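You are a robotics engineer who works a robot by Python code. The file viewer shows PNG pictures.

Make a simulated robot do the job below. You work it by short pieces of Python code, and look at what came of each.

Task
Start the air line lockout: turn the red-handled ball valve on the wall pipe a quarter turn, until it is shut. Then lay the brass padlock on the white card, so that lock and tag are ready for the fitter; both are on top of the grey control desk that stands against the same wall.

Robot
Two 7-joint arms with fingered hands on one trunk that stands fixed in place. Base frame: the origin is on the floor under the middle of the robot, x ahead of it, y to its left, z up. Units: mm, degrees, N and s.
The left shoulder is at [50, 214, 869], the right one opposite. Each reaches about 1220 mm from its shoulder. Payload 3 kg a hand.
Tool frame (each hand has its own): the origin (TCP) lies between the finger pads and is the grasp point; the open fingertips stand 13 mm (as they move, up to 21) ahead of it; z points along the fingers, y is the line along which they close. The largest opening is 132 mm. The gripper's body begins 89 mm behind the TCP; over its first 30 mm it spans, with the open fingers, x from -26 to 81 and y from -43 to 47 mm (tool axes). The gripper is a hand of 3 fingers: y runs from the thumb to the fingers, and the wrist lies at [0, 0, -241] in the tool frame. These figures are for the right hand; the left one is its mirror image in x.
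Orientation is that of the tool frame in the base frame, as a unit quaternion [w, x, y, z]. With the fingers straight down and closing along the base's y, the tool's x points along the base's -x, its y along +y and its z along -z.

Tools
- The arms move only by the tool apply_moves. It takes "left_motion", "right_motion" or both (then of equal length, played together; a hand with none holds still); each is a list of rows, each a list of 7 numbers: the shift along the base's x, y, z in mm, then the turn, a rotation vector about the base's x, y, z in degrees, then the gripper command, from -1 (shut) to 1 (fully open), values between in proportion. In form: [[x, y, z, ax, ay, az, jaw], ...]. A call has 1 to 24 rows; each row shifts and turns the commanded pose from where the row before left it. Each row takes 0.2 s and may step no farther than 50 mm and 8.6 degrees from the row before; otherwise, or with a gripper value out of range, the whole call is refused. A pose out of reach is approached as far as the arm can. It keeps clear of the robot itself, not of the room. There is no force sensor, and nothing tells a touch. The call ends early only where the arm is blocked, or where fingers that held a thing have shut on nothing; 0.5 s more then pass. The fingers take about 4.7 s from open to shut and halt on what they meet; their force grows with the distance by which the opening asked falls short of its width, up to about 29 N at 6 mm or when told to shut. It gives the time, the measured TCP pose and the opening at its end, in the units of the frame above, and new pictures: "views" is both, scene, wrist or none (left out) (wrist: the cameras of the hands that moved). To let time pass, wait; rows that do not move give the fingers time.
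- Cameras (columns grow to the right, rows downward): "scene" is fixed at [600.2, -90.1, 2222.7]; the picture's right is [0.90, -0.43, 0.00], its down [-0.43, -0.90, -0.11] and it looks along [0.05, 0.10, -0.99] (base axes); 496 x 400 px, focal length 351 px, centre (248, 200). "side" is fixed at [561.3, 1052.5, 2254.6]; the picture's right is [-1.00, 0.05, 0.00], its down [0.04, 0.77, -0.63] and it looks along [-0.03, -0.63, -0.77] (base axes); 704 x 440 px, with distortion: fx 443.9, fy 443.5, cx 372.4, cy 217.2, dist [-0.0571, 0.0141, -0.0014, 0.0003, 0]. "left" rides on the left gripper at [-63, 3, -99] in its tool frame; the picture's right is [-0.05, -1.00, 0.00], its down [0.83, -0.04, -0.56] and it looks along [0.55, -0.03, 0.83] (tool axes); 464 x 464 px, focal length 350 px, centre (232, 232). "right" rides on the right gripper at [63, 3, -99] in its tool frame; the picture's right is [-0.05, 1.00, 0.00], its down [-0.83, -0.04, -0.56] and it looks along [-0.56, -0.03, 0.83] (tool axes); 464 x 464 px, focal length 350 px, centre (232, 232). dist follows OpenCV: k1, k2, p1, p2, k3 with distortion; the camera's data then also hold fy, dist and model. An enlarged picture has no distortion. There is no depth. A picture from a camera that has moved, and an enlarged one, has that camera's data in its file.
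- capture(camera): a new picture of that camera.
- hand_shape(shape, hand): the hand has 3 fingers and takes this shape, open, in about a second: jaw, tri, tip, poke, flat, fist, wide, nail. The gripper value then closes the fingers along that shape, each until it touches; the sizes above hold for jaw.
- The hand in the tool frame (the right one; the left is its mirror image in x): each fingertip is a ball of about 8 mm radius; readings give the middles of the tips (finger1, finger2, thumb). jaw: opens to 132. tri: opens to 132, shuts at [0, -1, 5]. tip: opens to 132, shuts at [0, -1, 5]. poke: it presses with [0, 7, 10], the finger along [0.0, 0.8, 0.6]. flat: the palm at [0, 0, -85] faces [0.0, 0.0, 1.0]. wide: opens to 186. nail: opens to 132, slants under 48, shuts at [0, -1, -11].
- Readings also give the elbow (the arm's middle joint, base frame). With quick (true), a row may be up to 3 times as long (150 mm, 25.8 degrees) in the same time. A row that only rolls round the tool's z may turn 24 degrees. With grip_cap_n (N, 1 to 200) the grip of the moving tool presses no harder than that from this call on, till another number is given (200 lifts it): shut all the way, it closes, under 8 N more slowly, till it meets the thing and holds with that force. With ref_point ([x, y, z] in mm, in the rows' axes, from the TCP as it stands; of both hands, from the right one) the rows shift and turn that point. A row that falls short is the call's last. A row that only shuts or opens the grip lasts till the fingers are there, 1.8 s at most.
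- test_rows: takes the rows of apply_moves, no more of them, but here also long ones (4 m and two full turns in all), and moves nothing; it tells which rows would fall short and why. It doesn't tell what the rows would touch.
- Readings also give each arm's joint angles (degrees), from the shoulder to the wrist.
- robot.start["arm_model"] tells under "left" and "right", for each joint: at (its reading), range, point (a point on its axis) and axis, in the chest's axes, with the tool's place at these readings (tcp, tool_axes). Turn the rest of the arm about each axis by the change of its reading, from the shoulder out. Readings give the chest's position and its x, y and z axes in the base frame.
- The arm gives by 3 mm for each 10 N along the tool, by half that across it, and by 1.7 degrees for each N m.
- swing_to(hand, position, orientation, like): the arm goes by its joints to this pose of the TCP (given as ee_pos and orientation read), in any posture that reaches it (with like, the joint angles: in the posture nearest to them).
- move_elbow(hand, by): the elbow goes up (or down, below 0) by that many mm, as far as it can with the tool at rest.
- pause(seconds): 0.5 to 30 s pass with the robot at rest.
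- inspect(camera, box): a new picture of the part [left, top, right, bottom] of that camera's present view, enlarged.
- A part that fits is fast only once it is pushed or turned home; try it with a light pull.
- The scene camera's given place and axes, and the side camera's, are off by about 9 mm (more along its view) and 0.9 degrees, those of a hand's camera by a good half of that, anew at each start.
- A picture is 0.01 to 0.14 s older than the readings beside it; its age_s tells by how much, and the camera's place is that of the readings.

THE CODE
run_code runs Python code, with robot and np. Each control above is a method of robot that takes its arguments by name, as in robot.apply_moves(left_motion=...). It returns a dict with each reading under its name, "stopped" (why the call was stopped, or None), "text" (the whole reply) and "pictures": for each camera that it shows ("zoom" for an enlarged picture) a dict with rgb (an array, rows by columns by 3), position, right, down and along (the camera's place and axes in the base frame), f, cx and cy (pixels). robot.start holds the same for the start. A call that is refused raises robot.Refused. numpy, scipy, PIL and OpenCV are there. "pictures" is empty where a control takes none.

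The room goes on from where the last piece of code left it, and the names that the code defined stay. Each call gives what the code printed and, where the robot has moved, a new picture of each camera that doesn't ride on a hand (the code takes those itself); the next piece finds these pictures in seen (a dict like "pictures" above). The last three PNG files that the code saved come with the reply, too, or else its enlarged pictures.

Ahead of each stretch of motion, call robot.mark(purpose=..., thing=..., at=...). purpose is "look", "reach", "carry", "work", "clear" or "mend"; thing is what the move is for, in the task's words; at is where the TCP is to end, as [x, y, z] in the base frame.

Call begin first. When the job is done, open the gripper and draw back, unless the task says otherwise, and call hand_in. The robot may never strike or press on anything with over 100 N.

Request:
begin()

```text
The code runs in /workdir/runs/start0.
t: 0.0
left_ee_pos: [559.5, 214.0, 1159.2]
left_orientation: [0.0, 0.0, 1.0, 0.0]
left_opening: 132.1
left_shape: jaw
left_fingertips: [[-11.8, 74.3, 4.8], [11.4, 74.5, 5.2], [-0.7, -75.5, 3.6]]
left_joint angles: [-0.2, 5.9, 0.1, 15.4, -0.2, 33.6, 90.1]
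left_elbow: [307.7, 213.0, 1465.8]
right_ee_pos: [559.0, -212.8, 1159.4]
right_orientation: [0.0, 0.001, 1.0, 0.0]
right_opening: 132.0
right_shape: jaw
right_fingertips: [[12.3, 73.5, 5.6], [-12.1, 74.4, 5.0], [-0.1, -75.5, 4.2]]
right_joint angles: [-1.1, 5.9, 0.6, 15.4, -1.2, 33.6, -89.5]
right_elbow: [308.4, -215.8, 1466.9]
chest position: [-0.3, 0.8, 953.8]
chest axes: [[1.0, 0.0, 0.0], [0.0, 1.0, 0.0], [0.0, 0.0, 1.0]]
at 0 s; pictures: scene, side
```

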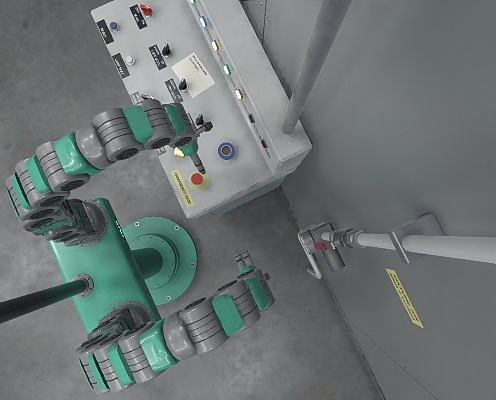

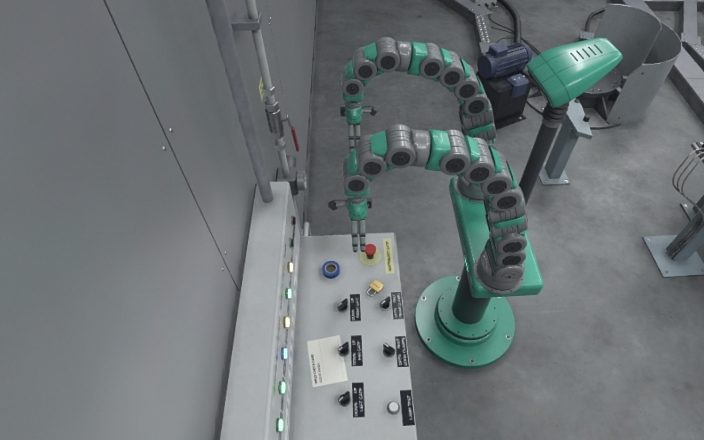

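```python
from PIL import Image
import json
print(robot.start.keys())
print(robot.start["arm_model"])
def save(p,name,scale=1):
    im=Image.fromarray(p['rgb'].astype('uint8'))
    if scale!=1: im=im.resize((int(im.width*scale),int(im.height*scale)),Image.LANCZOS)
    im.save(name)
z1=robot.inspect(camera='scene',box=[290,200,390,290])['pictures']['zoom']
z2=robot.inspect(camera='side',box=[240,80,340,200])['pictures']['zoom']
z3=robot.inspect(camera='side',box=[290,230,430,410])['pictures']['zoom']
for i,z in enumerate([z1,z2,z3]):
    print({k:(v if k!='rgb' else v.shape) for k,v in z.items()})
    save(z,f'z{i}.png')
```

```text
dict_keys(['stopped', 'text', 't', 'left_ee_pos', 'left_orientation', 'left_opening', 'left_shape', 'left_fingertips', 'left_joint angles', 'left_elbow', 'right_ee_pos', 'right_orientation', 'right_opening', 'right_shape', 'right_fingertips', 'right_joint angles', 'right_elbow', 'chest position', 'chest axes', 'pictures', 'arm_model'])
{'left': {'at': [-0.18, 5.9, 0.11, 15.4, -0.2, 33.56, 90.07], 'range': [[-141.0, 141.0], [-24.0, 37.0], [-36.0, 36.0], [-17.0, 37.0], [-164.0, 164.0], [-39.0, 39.0], [-172.0, 172.0]], 'point': [[50.0, 213.8, -85.0], [73.3, 213.7, 149.5], [119.4, 213.7, 293.9], [308.6, 214.1, 513.0], [383.1, 214.0, 527.0], [559.1, 213.8, 446.6], [559.1, 213.7, 386.6]], 'axis': [[0.0, 0.0, 1.0], [0.0093, 3.0, 0.0], [-1.9052, 0.0059, 0.6084], [0.0079, 4.0, -0.0142], [-0.9827, 0.0013, -0.1854], [0.0039, 3.0, -0.0001], [0.0001, 0.0, 1.0]], 'slides': [False, False, False, False, False, False, False], 'tcp': [559.0, 213.7, 205.2], 'tool_axes': [[-1.0, 0.0001, 0.0001], [0.0001, 1.0, 0.0], [-0.0001, 0.0, -1.0]]}, 'right': {'at': [-1.05, 5.91, 0.62, 15.4, -1.21, 33.57, -89.54], 'range': [[-141.0, 141.0], [-24.0, 37.0], [-36.0, 36.0], [-17.0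, 37.0], [-164.0, 164.0], [-39.0, 39.0], [-172.0, 172.0]], 'point': [[50.0, -213.7, -85.0], [73.3, -213.3, 149.5], [119.5, -213.3, 293.8], [308.9, -215.6, 512.8], [383.3, -215.0, 526.8], [559.2, -213.7, 446.2], [559.2, -213.7, 386.2]], 'axis': [[0.0, 0.0, -1.0], [-0.055, 2.9995, 0.0], [1.9047, 0.035, -0.6092], [-0.0469, 3.9989, 0.0829], [0.9828, 0.0077, 0.1847], [-0.0235, 2.9999, -0.0001], [-0.001, 0.0, -1.0]], 'slides': [False, False, False, False, False, False, False], 'tcp': [559.0, -213.7, 204.9], 'tool_axes': [[-1.0, 0.0001, 0.001], [0.0001, 1.0, 0.0], [-0.001, 0.0, -1.0]]}}
{'position': array([ 600.2,  -90.1, 2222.7]), 'right': array([ 0.9035, -0.4285,  0.    ]), 'down': array([-0.4261, -0.8985, -0.1057]), 'along': array([ 0.0453,  0.0955, -0.9944]), 'f': 1561.0, 'cx': -160.9, 'cy': 0.0, 'age_s': 0.038, 'rgb': (400, 496, 3)}
{'position': array([ 561.3, 1052.5, 2254.6]), 'right': array([-0.9988,  0.0493,  0.    ]), 'down': array([ 0.0381,  0.7726, -0.6338]), 'along': array([-0.0312, -0.633 , -0.7735]), 'f': 1615.9, 'cx': 654.4, 'cy': 504.3, 'age_s': 0.033, 'rgb': (442, 704, 3)}
{'position': array([ 561.3, 1052.5, 2254.6]), 'right': array([-0.9988,  0.0493,  0.    ]), 'down': array([ 0.0381,  0.7726, -0.6338]), 'along': array([-0.0312, -0.633 , -0.7735]), 'f': 1070.7, 'cx': 382.4, 'cy': -30.9, 'age_s': 0.033, 'rgb': (442, 704, 3)}
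at 0 s; pictures: z0.png, z1.png, z2.png
```

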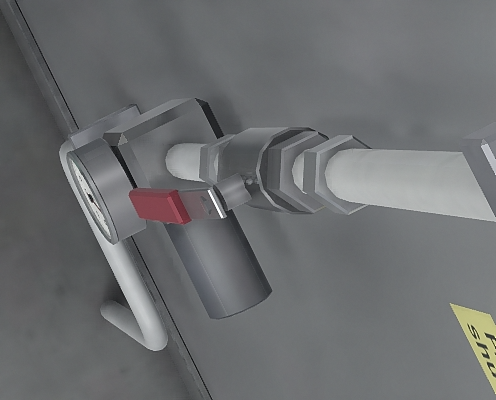

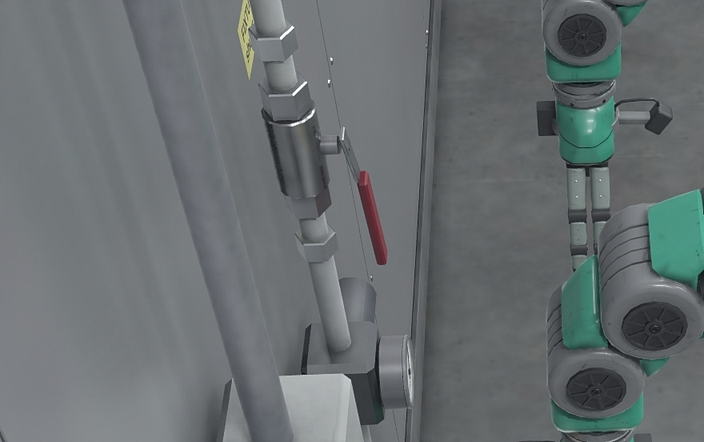

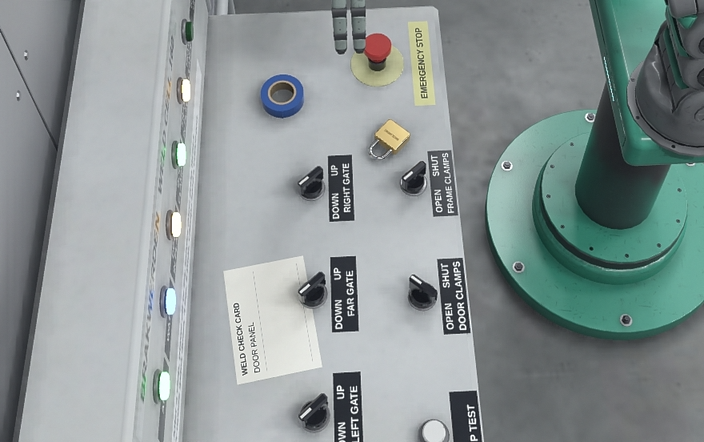

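```python
z4=robot.inspect(camera='scene',box=[360,250,450,340])['pictures']['zoom']
z5=robot.inspect(camera='scene',box=[80,0,300,220])['pictures']['zoom']
cr=robot.capture(camera='right')['pictures']
cl=robot.capture(camera='left')['pictures']
print(cr.keys(),cl.keys())
cr=list(cr.values())[0]; cl=list(cl.values())[0]
save(z4,'z0.png',1.5);save(z5,'z1.png',2)
Image.fromarray(np.hstack([cl['rgb'],cr['rgb']])).resize((1392,696)).save('z2.png')
for z in (cl,cr): print({k:(v if k!='rgb' else v.shape) for k,v in z.items()})
```

```text
dict_keys(['right']) dict_keys(['left'])
{'position': array([ 620.8,  217.5, 1257.8]), 'right': array([ 5.080e-02, -9.988e-01, -1.000e-04]), 'down': array([-0.8308, -0.0422,  0.5551]), 'along': array([-0.5543, -0.0281, -0.8318]), 'f': 349.6, 'cx': 232.0, 'cy': 232.0, 'age_s': 0.016, 'rgb': (464, 464, 3)}
{'position': array([ 496.4, -210.4, 1256. ]), 'right': array([ 5.060e-02,  9.987e-01, -3.000e-04]), 'down': array([ 0.8316, -0.042 ,  0.5538]), 'along': array([ 0.553 , -0.0282, -0.8327]), 'f': 349.6, 'cx': 232.0, 'cy': 232.0, 'age_s': 0.037, 'rgb': (464, 464, 3)}
at 0 s; pictures: z0.png, z1.png, z2.png
```

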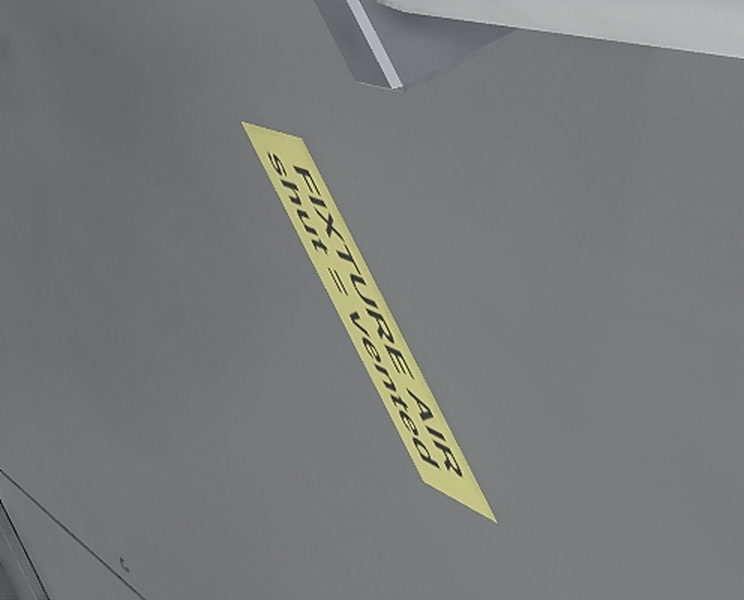

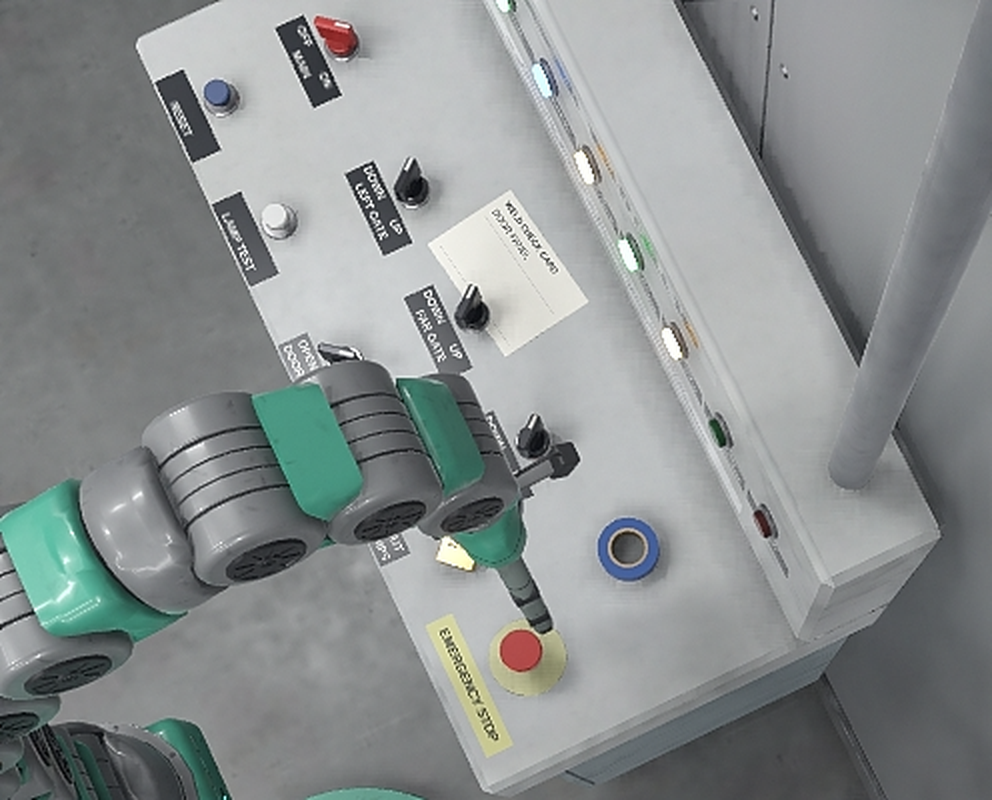

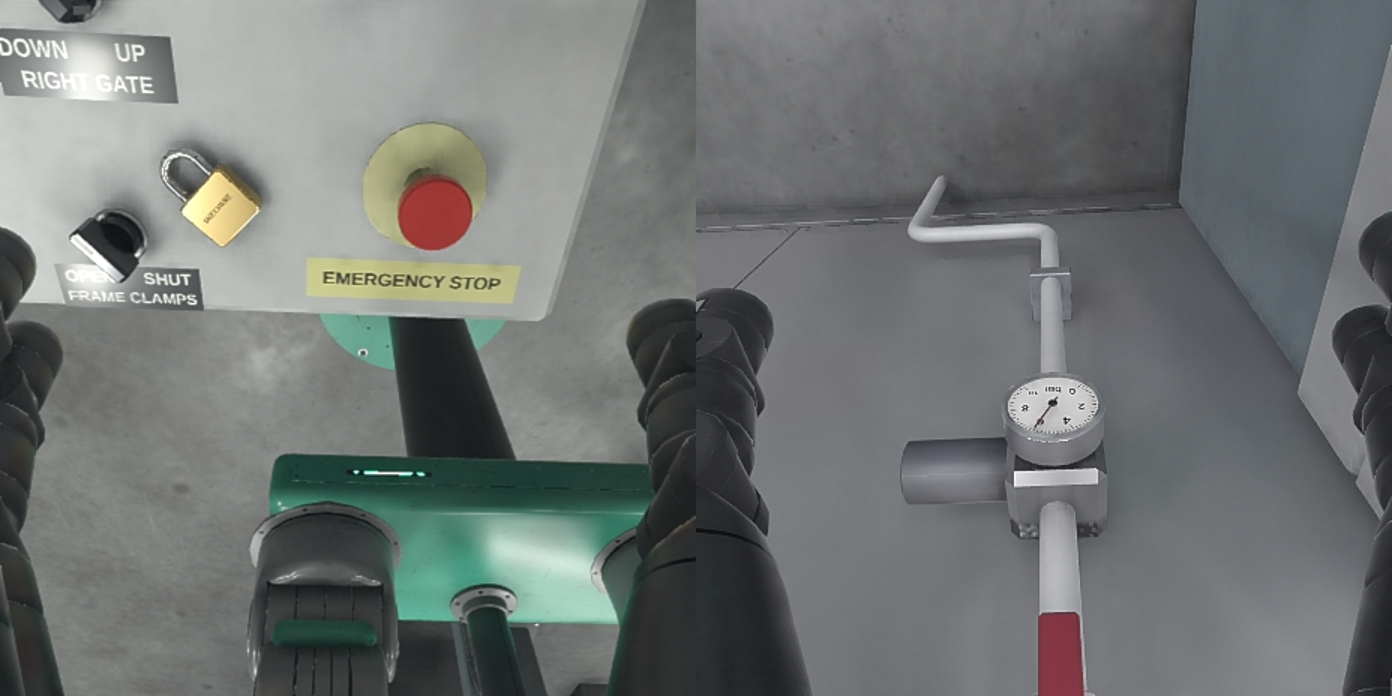

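```python
def ray(p,u,v):
    d=np.array(p['along'])+np.array(p['right'])*(u-p['cx'])/p['f']+np.array(p['down'])*(v-p['cy'])/p['f']
    return np.array(p['position'],float),d/np.linalg.norm(d)
def tri(*obs):
    A=np.zeros((3,3));b=np.zeros(3);rs=[ray(*o) for o in obs]
    for o,d in rs:
        M=np.eye(3)-np.outer(d,d);A+=M;b+=M@o
    X=np.linalg.solve(A,b)
    return X.round(1),[round(float(np.linalg.norm(np.cross(X-o,d))),1) for o,d in rs]
def proj(p,X):
    d=np.array(X,float)-p['position'];z=d@p['along']
    return np.array([p['cx']+p['f']*(d@p['right'])/z,p['cy']+p['f']*(d@p['down'])/z])
def onplane(p,u,v,val,ax=2):
    o,d=ray(p,u,v);return (o+d*(val-o[ax])/d[ax]).round(1)
def insp(c,box): return robot.inspect(camera=c,box=box)['pictures']['zoom']
vs=insp('scene',[300,215,383,275])
vd=insp('side',[235,95,345,165])
vr=insp('right',[130,232,362,464])
save(vs,'z0.png',2);save(vd,'z1.png',2);save(vr,'z2.png',2)
for z in (vs,vd,vr): print({k:(v if k!='rgb' else v.shape) for k,v in z.items()})
```

```text
{'position': array([ 600.2,  -90.1, 2222.7]), 'right': array([ 0.9035, -0.4285,  0.    ]), 'down': array([-0.4261, -0.8985, -0.1057]), 'along': array([ 0.0453,  0.0955, -0.9944]), 'f': 2098.9, 'cx': -310.7, 'cy': -68.9, 'age_s': 0.038, 'rgb': (400, 496, 3)}
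{'position': array([ 561.3, 1052.5, 2254.6]), 'right': array([-0.9988,  0.0493,  0.    ]), 'down': array([ 0.0381,  0.7726, -0.6338]), 'along': array([-0.0312, -0.633 , -0.7735]), 'f': 2761.8, 'cx': 868.6, 'cy': 766.9, 'age_s': 0.033, 'rgb': (442, 704, 3)}
{'position': array([ 496.4, -210.4, 1256. ]), 'right': array([ 5.060e-02,  9.987e-01, -3.000e-04]), 'down': array([ 0.8316, -0.042 ,  0.5538]), 'along': array([ 0.553 , -0.0282, -0.8327]), 'f': 699.2, 'cx': 204.0, 'cy': 0.0, 'age_s': 0.037, 'rgb': (464, 464, 3)}
at 0 s; pictures: z0.png, z1.png, z2.png
```

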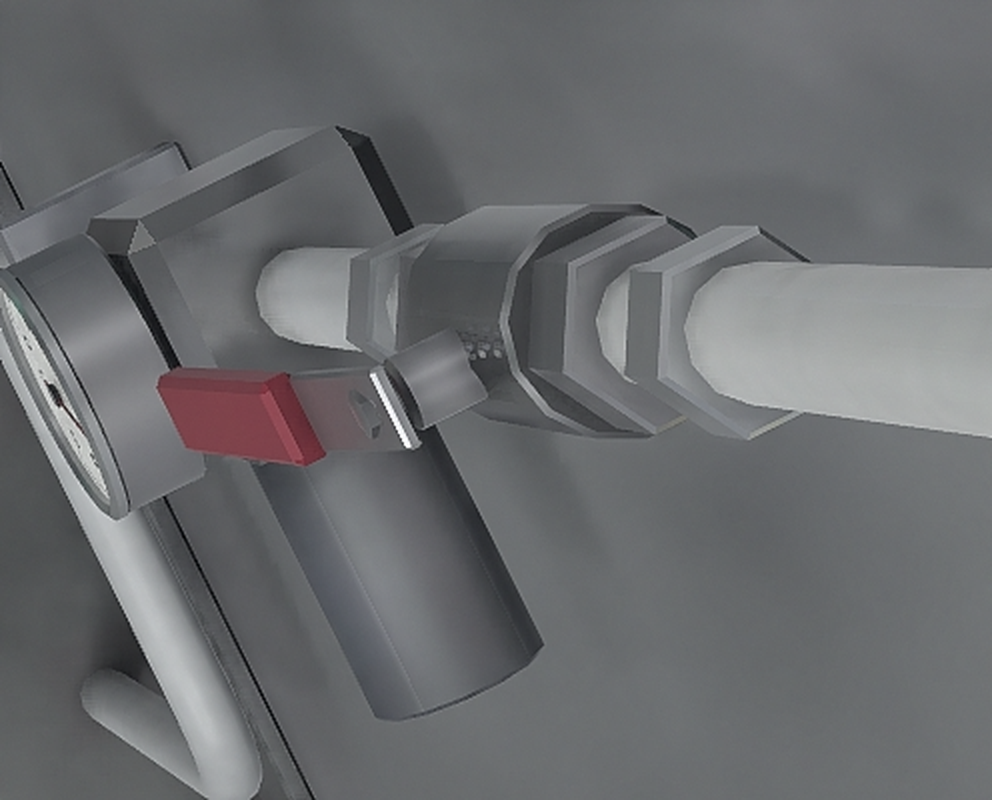

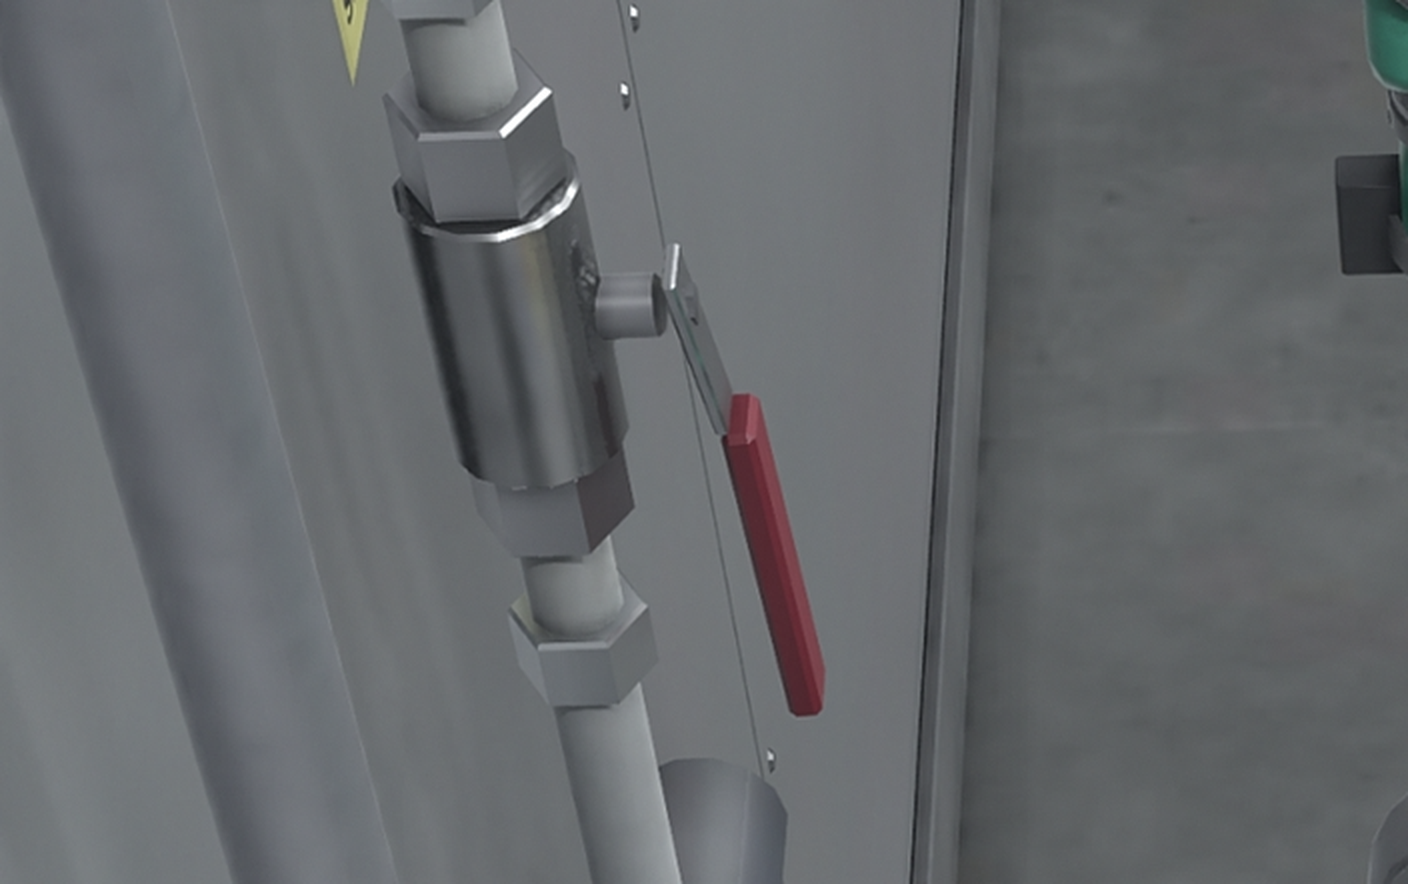

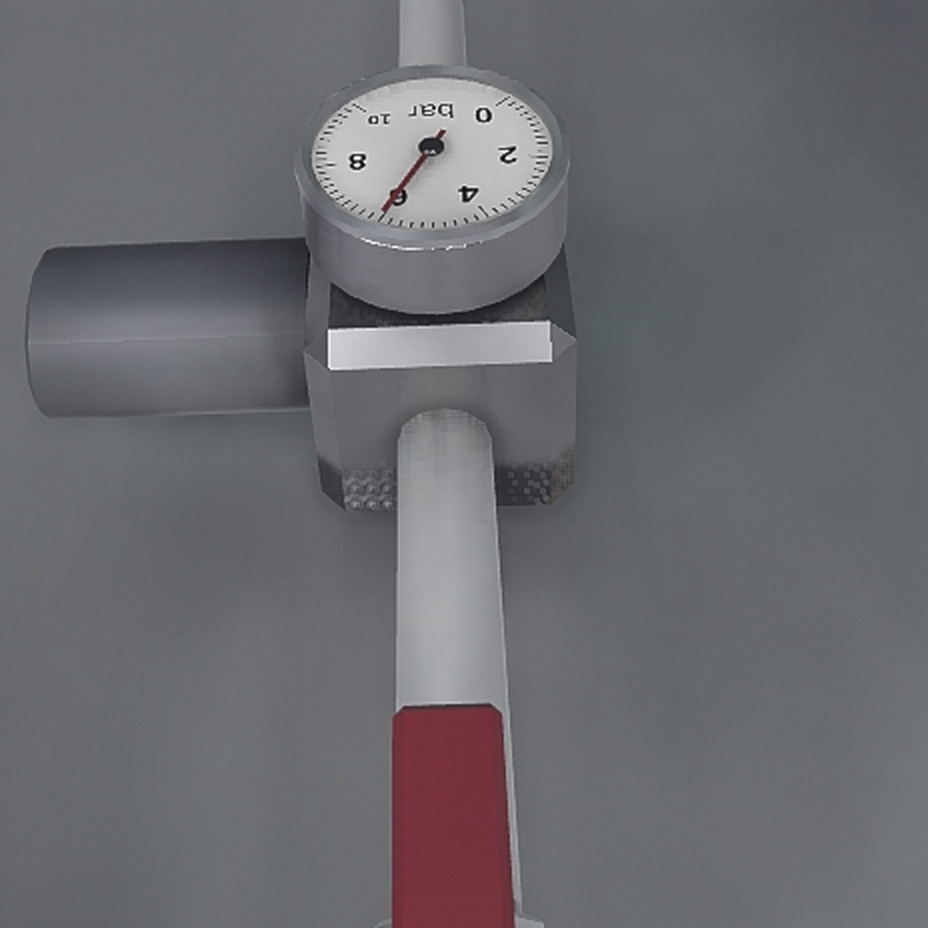

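```python
h=lambda p,u,v:(p,u/2,v/2)
print('tip',tri(h(vs,172,413),h(vd,823,690),h(vr,447,707)))
print('tip sd',tri(h(vs,172,413),h(vd,823,690)))
print('tip sr',tri(h(vs,172,413),h(vr,447,707)))
print('tip dr',tri(h(vd,823,690),h(vr,447,707)))
print('redtop',tri(h(vs,287,418),h(vd,757,420)))
print('stem',tri(h(vs,365,414),h(vd,692,307)))
print('gauge',tri(h(vs,55,393),h(vr,431,146)), tri(h(vs,55,393),(z2,410,372)))
print('estop',tri(h(z5,521,650),(z3,378,44),(cl,435/1.5,213/1.5)),tri(h(z5,521,650),(z3,378,44)))
print('padlock',tri((z3,392,133),(cl,221/1.5,208/1.5)))
for a,b in [((510,191),(223,270)),((589,301),(223,270)),((506,356),(303,256)),((428,244),(322,367)),((510,191),(237,384))]:
    print('card',tri(h(z5,*a),(z3,*b)))
print('desk corner',tri(h(z5,487,792),(z3,436,7),(cl,545/1.5,318/1.5)))
pl=insp('left',[90,80,200,190]); save(pl,'z0.png',2)
pd=insp('side',[320,255,430,325]); save(pd,'z1.png',2)
cd=insp('side',[280,325,390,395]); save(cd,'z2.png',2)
```

```text
tip (array([ 774.5, -214.2, 1109.6]), [10.3, 12.1, 10.0])
tip sd (array([ 772.9, -201.4, 1136.9]), [0.3, 0.3])
tip sr (array([ 779.7, -211.2, 1094.7]), [5.5, 5.5])
tip dr (array([ 773.9, -221.8, 1107.4]), [9.3, 9.3])
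redtop (array([ 779.8, -203.6, 1237.7]), [0.5, 0.5])
stem (array([ 790.8, -205.8, 1276.2]), [1.4, 1.4])
gauge (array([ 779.1, -210.5,  912.6]), [7.1, 7.1]) (array([ 769.5, -198.3,  972.1]), [0.7, 0.7])
estop (array([ 527.7,  169.6, 1003.8]), [3.0, 4.4, 6.2]) (array([ 525. ,  170.5, 1009.1]), [0.9, 0.9])
padlock (array([512.2, 286.2, 955.6]), [2.3, 2.3])
card (array([ 707.7,  542.8, 1108.3]), [8.0, 8.0])
card (array([735.7, 479.5, 966.3]), [0.8, 0.8])
card (array([634.7, 464.2, 962.9]), [0.7, 0.7])
card (array([611.9, 606.9, 965.1]), [0.4, 0.4])
card (array([712.2, 622.4, 966.5]), [0.2, 0.2])
desk corner (array([433.7,  66. , 942.2]), [3.4, 7.5, 8.2])
at 0 s; pictures: z0.png, z1.png, z2.png
```

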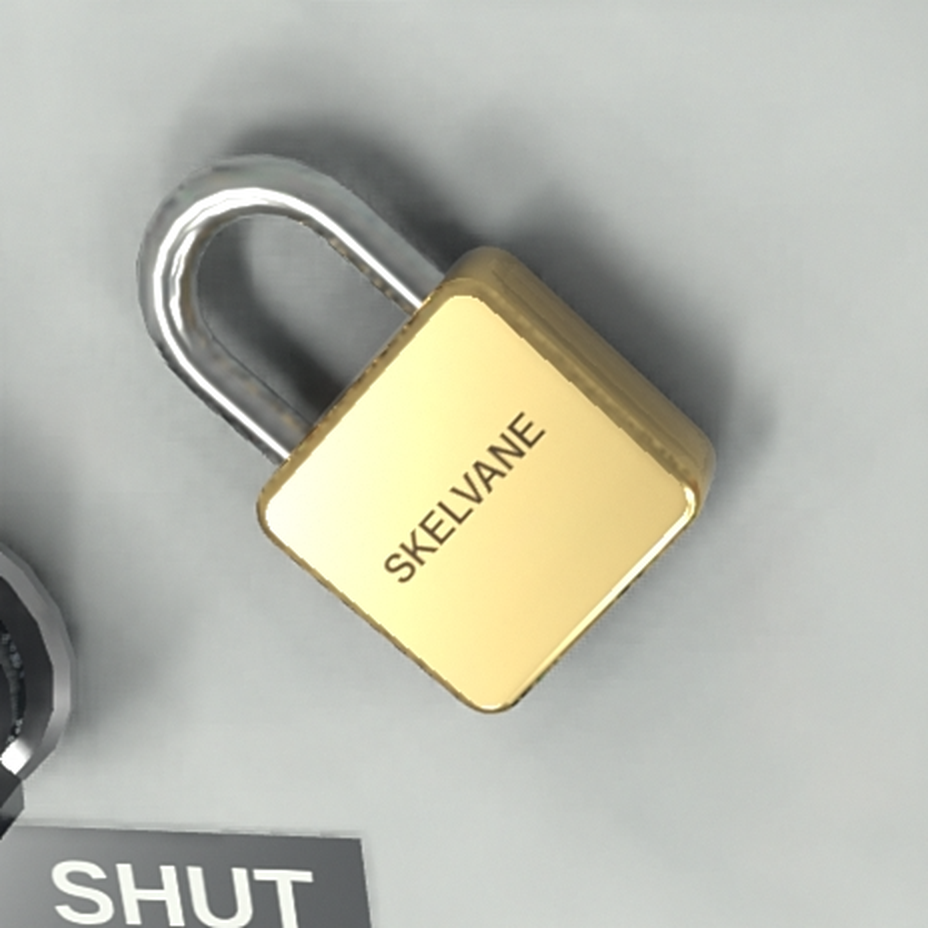

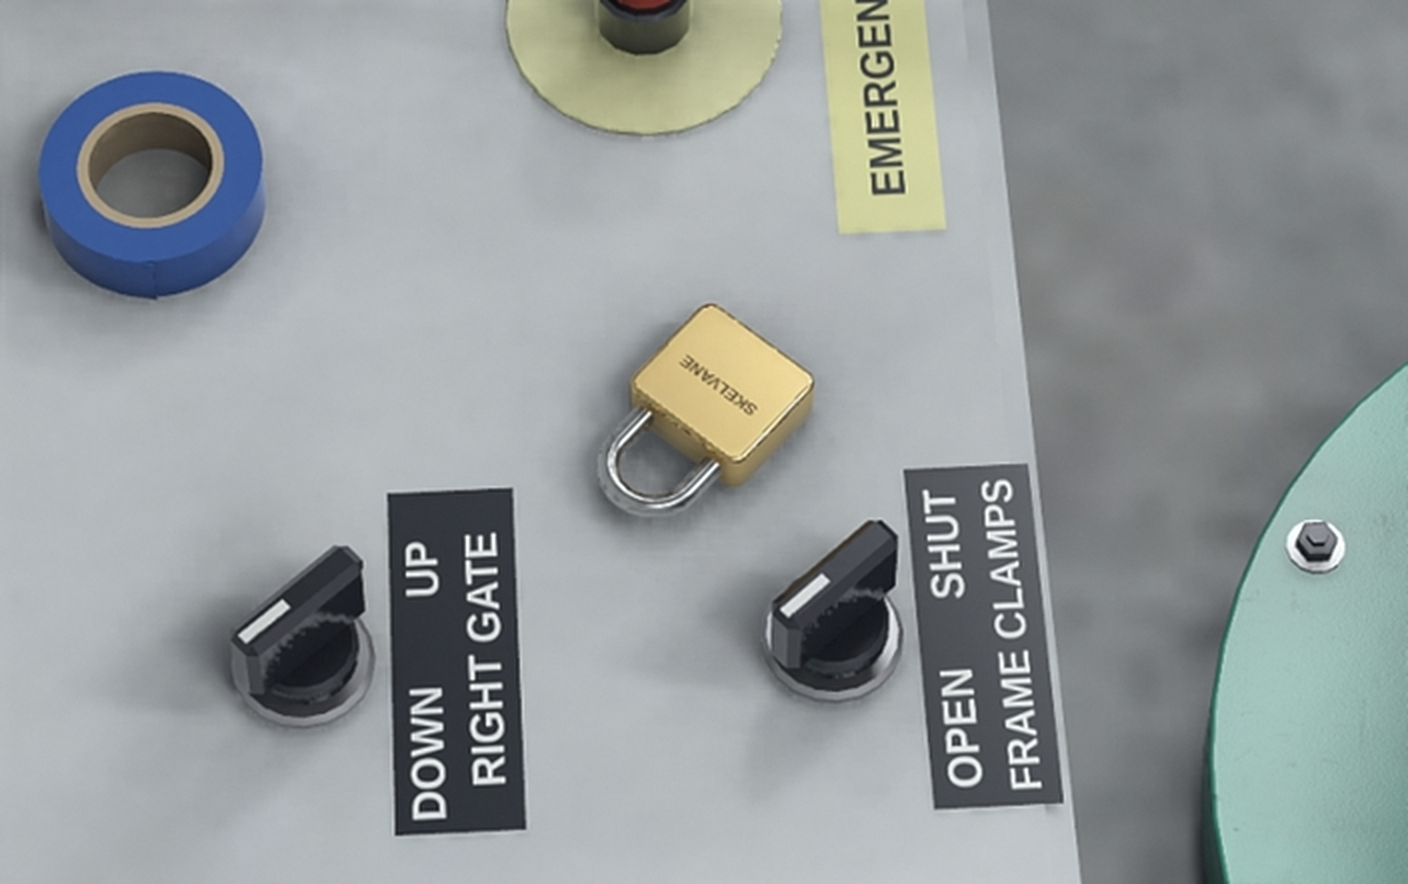

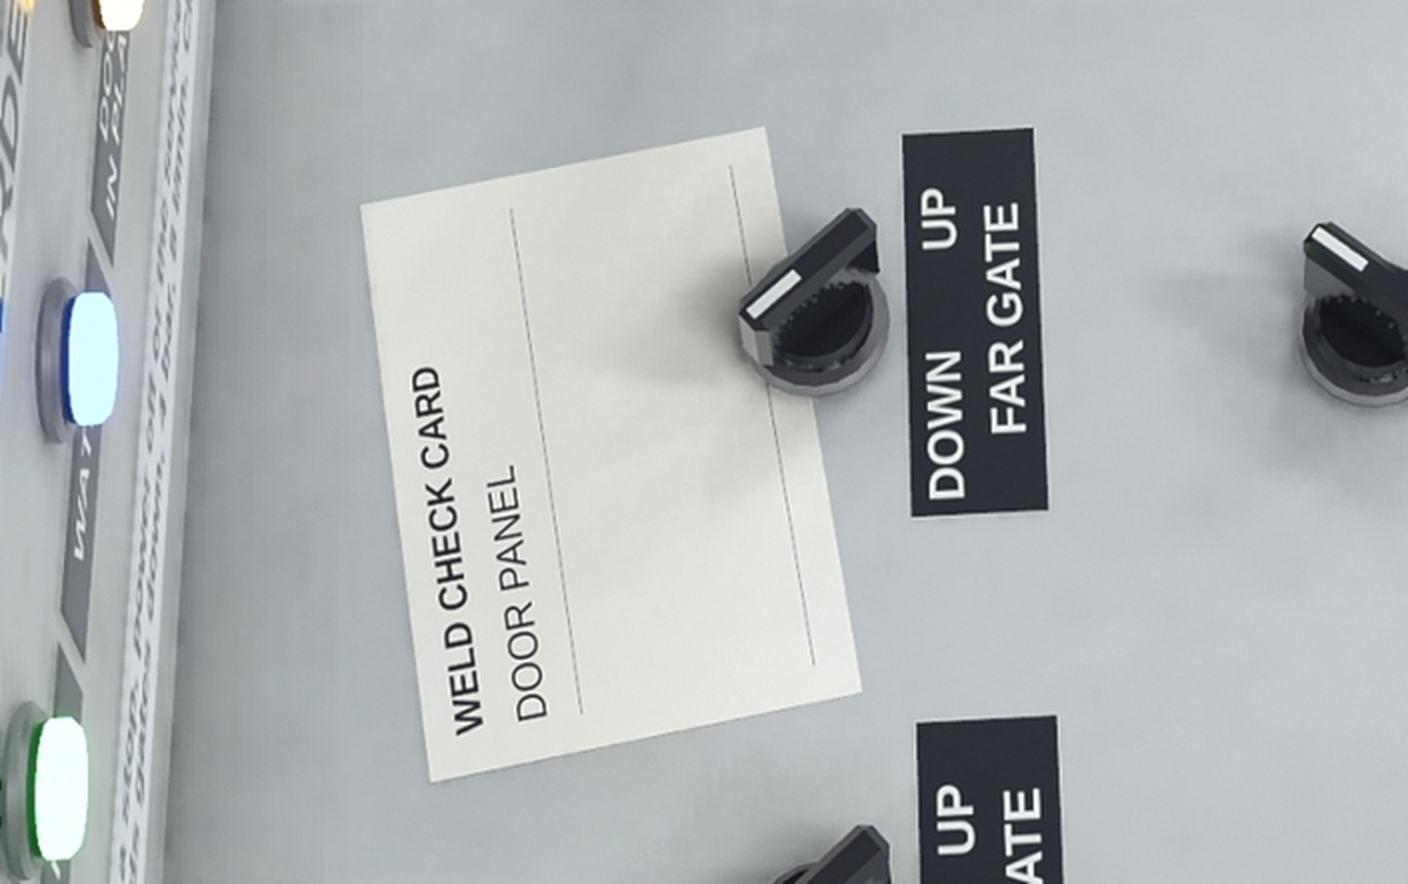

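```python
from scipy.spatial.transform import Rotation as Rot
def Rq(q): return Rot.from_quat([q[1],q[2],q[3],q[0]])
def jaw(mm): return float(np.clip(mm/66-1,-1,1))
def show(r,hand):
    print('t',r['t'],'stopped',r['stopped'])
    for k in ('ee_pos','orientation','opening','fingertips','joint angles','elbow'): print(' ',k,r[f'{hand}_{k}'])
def ease(n):
    t=np.linspace(0,1,n+1); return 0.5*t+0.5*(3*t**2-2*t**3)
rows=[[141/15,0,-5/15,0,-6,0,0]]*15+[[80,0,0,0,0,0,0]]
for a in range(6):
    a0,a1=np.radians([a*15,a*15+15])
    rows.append([0,100*(np.sin(a1)-np.sin(a0)),-100*(np.cos(a1)-np.cos(a0)),15,0,0,0])
rows.append([-100,0,0,0,0,0,0])
print(robot.test_rows(right_motion=rows)['text'])
```

```text
right hand would fall short: row 15 (row 15: joint 4 at its end (1 is at the shoulder); short by 8.0 mm and 6.0 degrees; another posture of the arm reaches the last pose)
right fingertips at the last pose, as now bent (base frame): [[685.0, -102.0, 1328.0], [685.0, -126.0, 1328.0], [684.0, -114.0, 1179.0]]
at 0 s; pictures: scene, side
```

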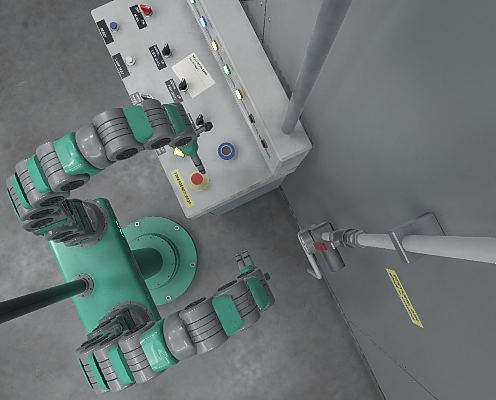

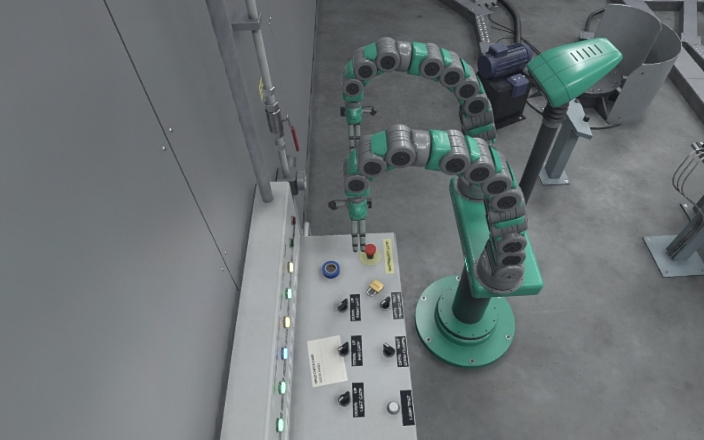

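```python
def arc(r,tot,n):
    rows=[]
    for a in range(n):
        a0,a1=np.radians([a*tot/n,(a+1)*tot/n])
        rows.append([0,r*(np.sin(a1)-np.sin(a0)),-r*(np.cos(a1)-np.cos(a0)),tot/n,0,0,0])
    return rows
for xl in (720,735,750):
  for sgn in (1,-1):
    rows=[[121/5,0,0,0,-15,0,0]]*5+[[(xl-680)/3,0,-15/3,0,-5,0,0]]*3+[[782-xl,0,0,0,0,0,0]]+arc(105,92*sgn,6)+[[-30,0,0,0,0,0,0]]*4
    print(xl,sgn,robot.test_rows(right_motion=rows)['text'])
```

```text
720 1 every row is in reach
right fingertips at the last pose, as now bent (base frame): [[667.0, -99.0, 1327.0], [667.0, -123.0, 1326.0], [666.0, -106.0, 1177.0]]
720 -1 every row is in reach
right fingertips at the last pose, as now bent (base frame): [[667.0, -333.0, 1179.0], [667.0, -309.0, 1178.0], [666.0, -316.0, 1327.0]]
735 1 every row is in reach
right fingertips at the last pose, as now bent (base frame): [[667.0, -99.0, 1327.0], [667.0, -123.0, 1326.0], [666.0, -106.0, 1177.0]]
735 -1 every row is in reach
right fingertips at the last pose, as now bent (base frame): [[667.0, -333.0, 1179.0], [667.0, -309.0, 1178.0], [666.0, -316.0, 1327.0]]
750 1 every row is in reach
right fingertips at the last pose, as now bent (base frame): [[667.0, -99.0, 1327.0], [667.0, -123.0, 1326.0], [666.0, -106.0, 1177.0]]
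750 -1 every row is in reach
right fingertips at the last pose, as now bent (base frame): [[667.0, -333.0, 1179.0], [667.0, -309.0, 1178.0], [666.0, -316.0, 1327.0]]
at 0 s; pictures: scene, side
```

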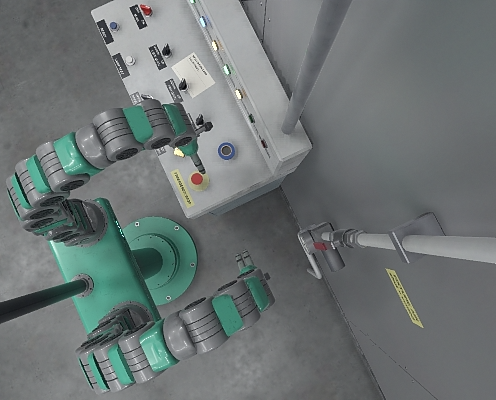

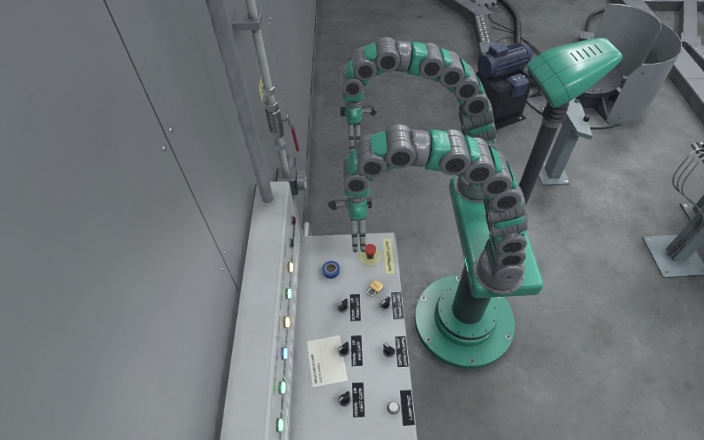

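```python
from PIL import ImageDraw
def tips(r,hand):
    R=Rq(r[f'{hand}_orientation']); return np.array(r[f'{hand}_ee_pos'])+R.apply(np.array(r[f'{hand}_fingertips']))
def overlay(p,pts,name,scale=2):
    im=Image.fromarray(p['rgb'].astype('uint8')); im=im.resize((im.width*scale,im.height*scale),Image.LANCZOS)
    d=ImageDraw.Draw(im)
    for X in pts:
        u,v=proj(p,X)*scale; d.ellipse([u-3,v-3,u+3,v+3],outline=(255,0,255)); 
    im.save(name)
S=robot.start
tr=tips(S,'right'); tl=tips(S,'left'); print(tr,tl)
c1=insp('scene',[205,235,288,301]); c2=insp('side',[305,195,415,265]); c3=insp('scene',[160,125,243,191])
overlay(c1,tr,'z0.png'); overlay(c2,tl,'z1.png'); overlay(c3,tl,'z2.png')
for c,t in ((c1,tr),(c2,tl),(c3,tl)): print([(proj(c,X)*2).round() for X in t])
```

```text
[[ 546.84702445 -139.27554702 1153.8       ]
 [ 571.24877565 -138.42434878 1154.4       ]
 [ 558.94899995 -288.300049   1155.2       ]] [[ 571.3  288.3 1154.4]
 [ 548.1  288.5 1154. ]
 [ 560.2  138.5 1155.6]]
[array([406., 302.]), array([492., 257.]), array([706., 832.])]
[array([661., 728.]), array([758., 726.]), array([689., 242.])]
[array([332.,  80.]), array([251., 117.]), array([531., 609.])]
at 0 s; pictures: z0.png, z1.png, z2.png
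```

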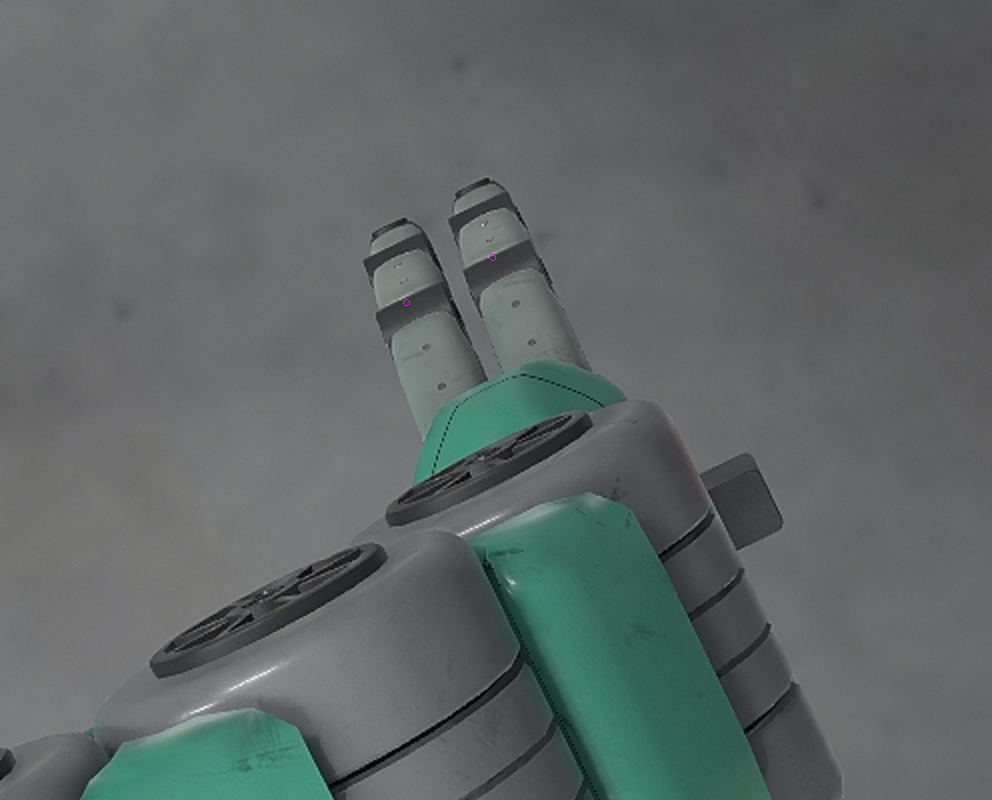

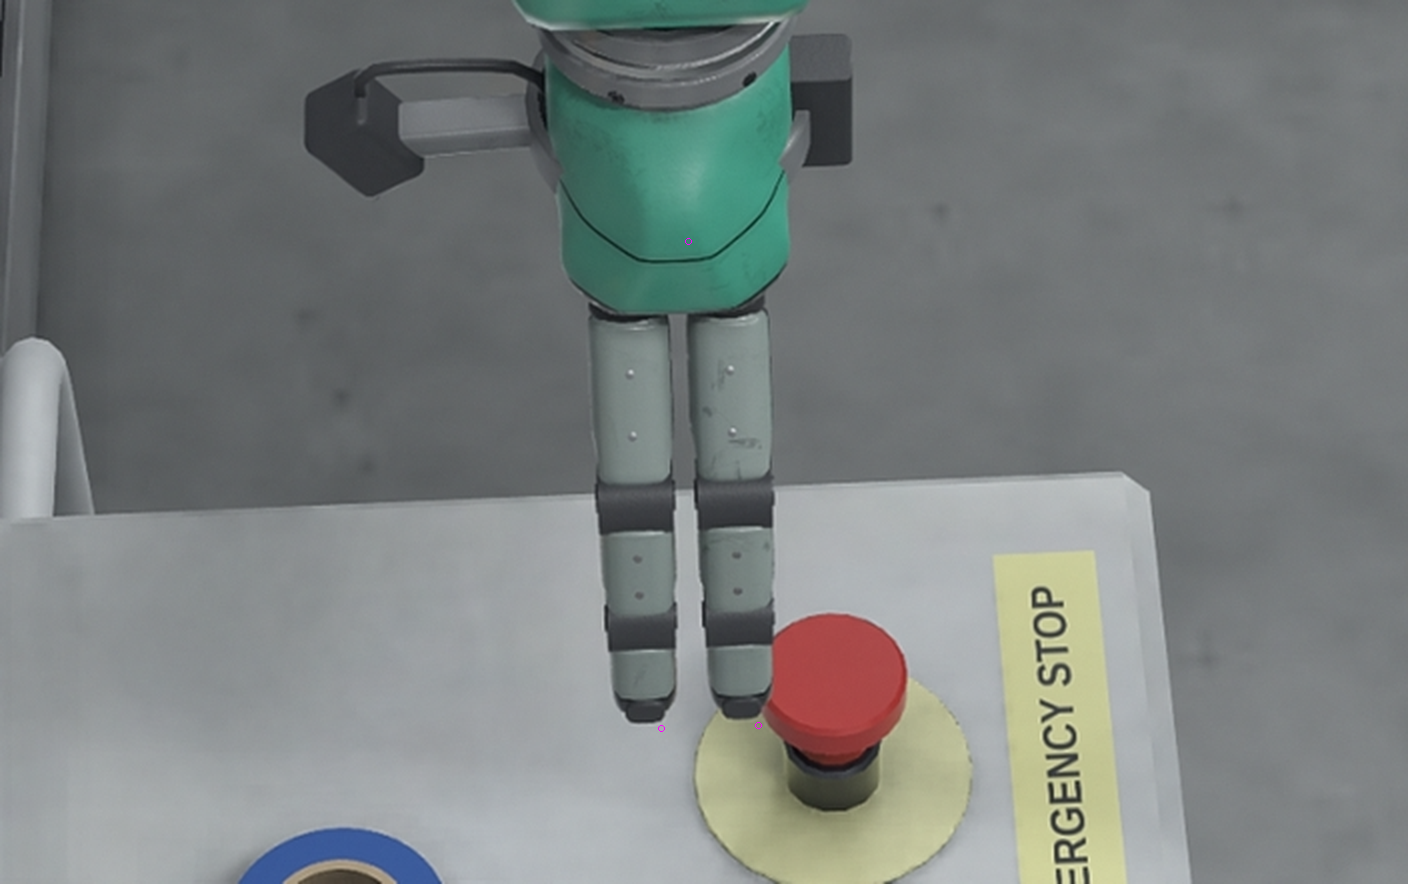

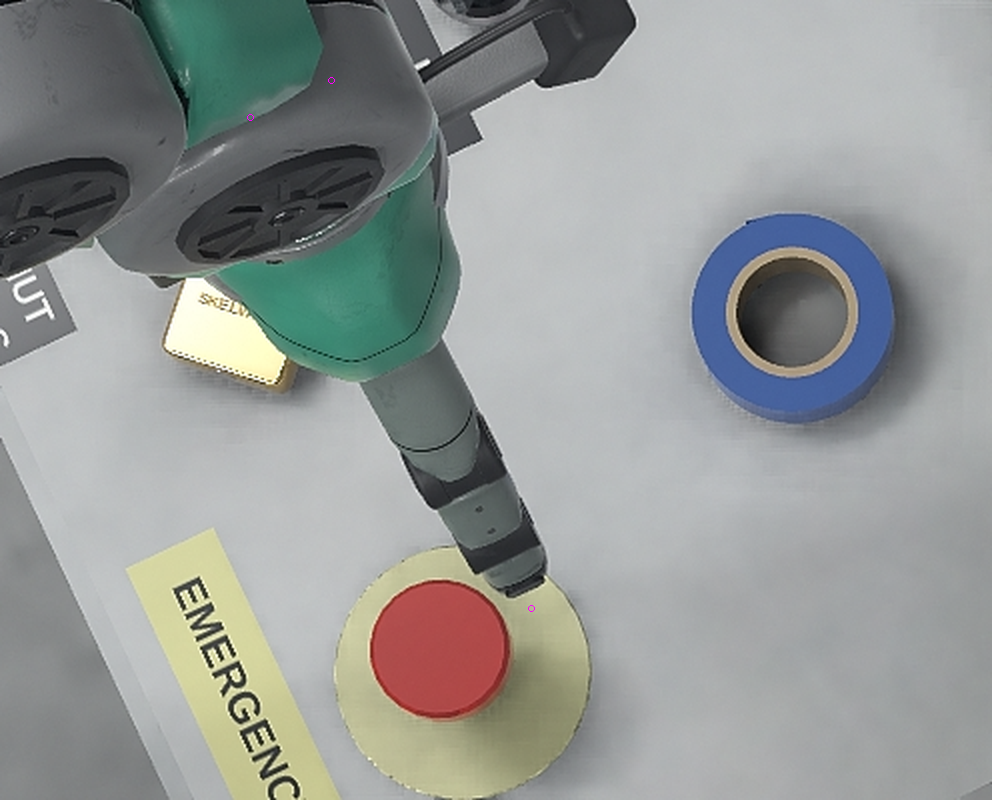

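```python
n=15; e=np.diff(ease(n)); c=ease(n)[1:]
p0=np.array(S['right_ee_pos']); p1=np.array([724,-214,1152.])
rows=[[*((p1-p0)*k),0,-90*k,0,jaw(132+(60-132)*cc)] for k,cc in zip(e,c)]
t=robot.test_rows(right_motion=rows)['text']; print(t)
if t.startswith('every'):
    robot.mark(purpose='reach',thing='red handle of the ball valve',at=[782,-214,1145])
    r1=robot.apply_moves(right_motion=rows,views='wrist'); show(r1,'right')
    w1=robot.capture(camera='right')['pictures']['right']; save(w1,'z0.png',2)
    s1=insp('scene',[270,205,353,272]); d1=insp('side',[255,105,365,175])
    overlay(s1,tips(r1,'right'),'z1.png'); overlay(d1,tips(r1,'right'),'z2.png')
    for c_ in (w1,s1,d1): print([(proj(c_,X)*2).round() for X in tips(r1,'right')])
```

```text
every row is in reach
right fingertips at the last pose, as now bent (base frame): [[729.0, -141.0, 1139.0], [729.0, -141.0, 1163.0], [728.0, -290.0, 1151.0]]
t 3.5 stopped None
  ee_pos [725.7, -215.7, 1151.0]
  orientation [0.705, 0.001, 0.709, -0.002]
  opening 54.9
  fingertips [[12.3, 35.0, 6.6], [-11.8, 34.8, 5.1], [0.2, -35.8, 3.1]]
  joint angles [0.0, 3.1, -0.7, 36.1, 0.3, -21.1, -88.8]
  elbow [290.0, -210.4, 1357.7]
[array([667., 358.]), array([654., 481.]), array([259., 449.])]
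[array([355., 485.]), array([365., 490.]), array([473., 749.])]
[array([705., 603.]), array([701., 540.]), array([722., 412.])]
at 4 s; pictures: scene, side, z0.png, z1.png, z2.png
```

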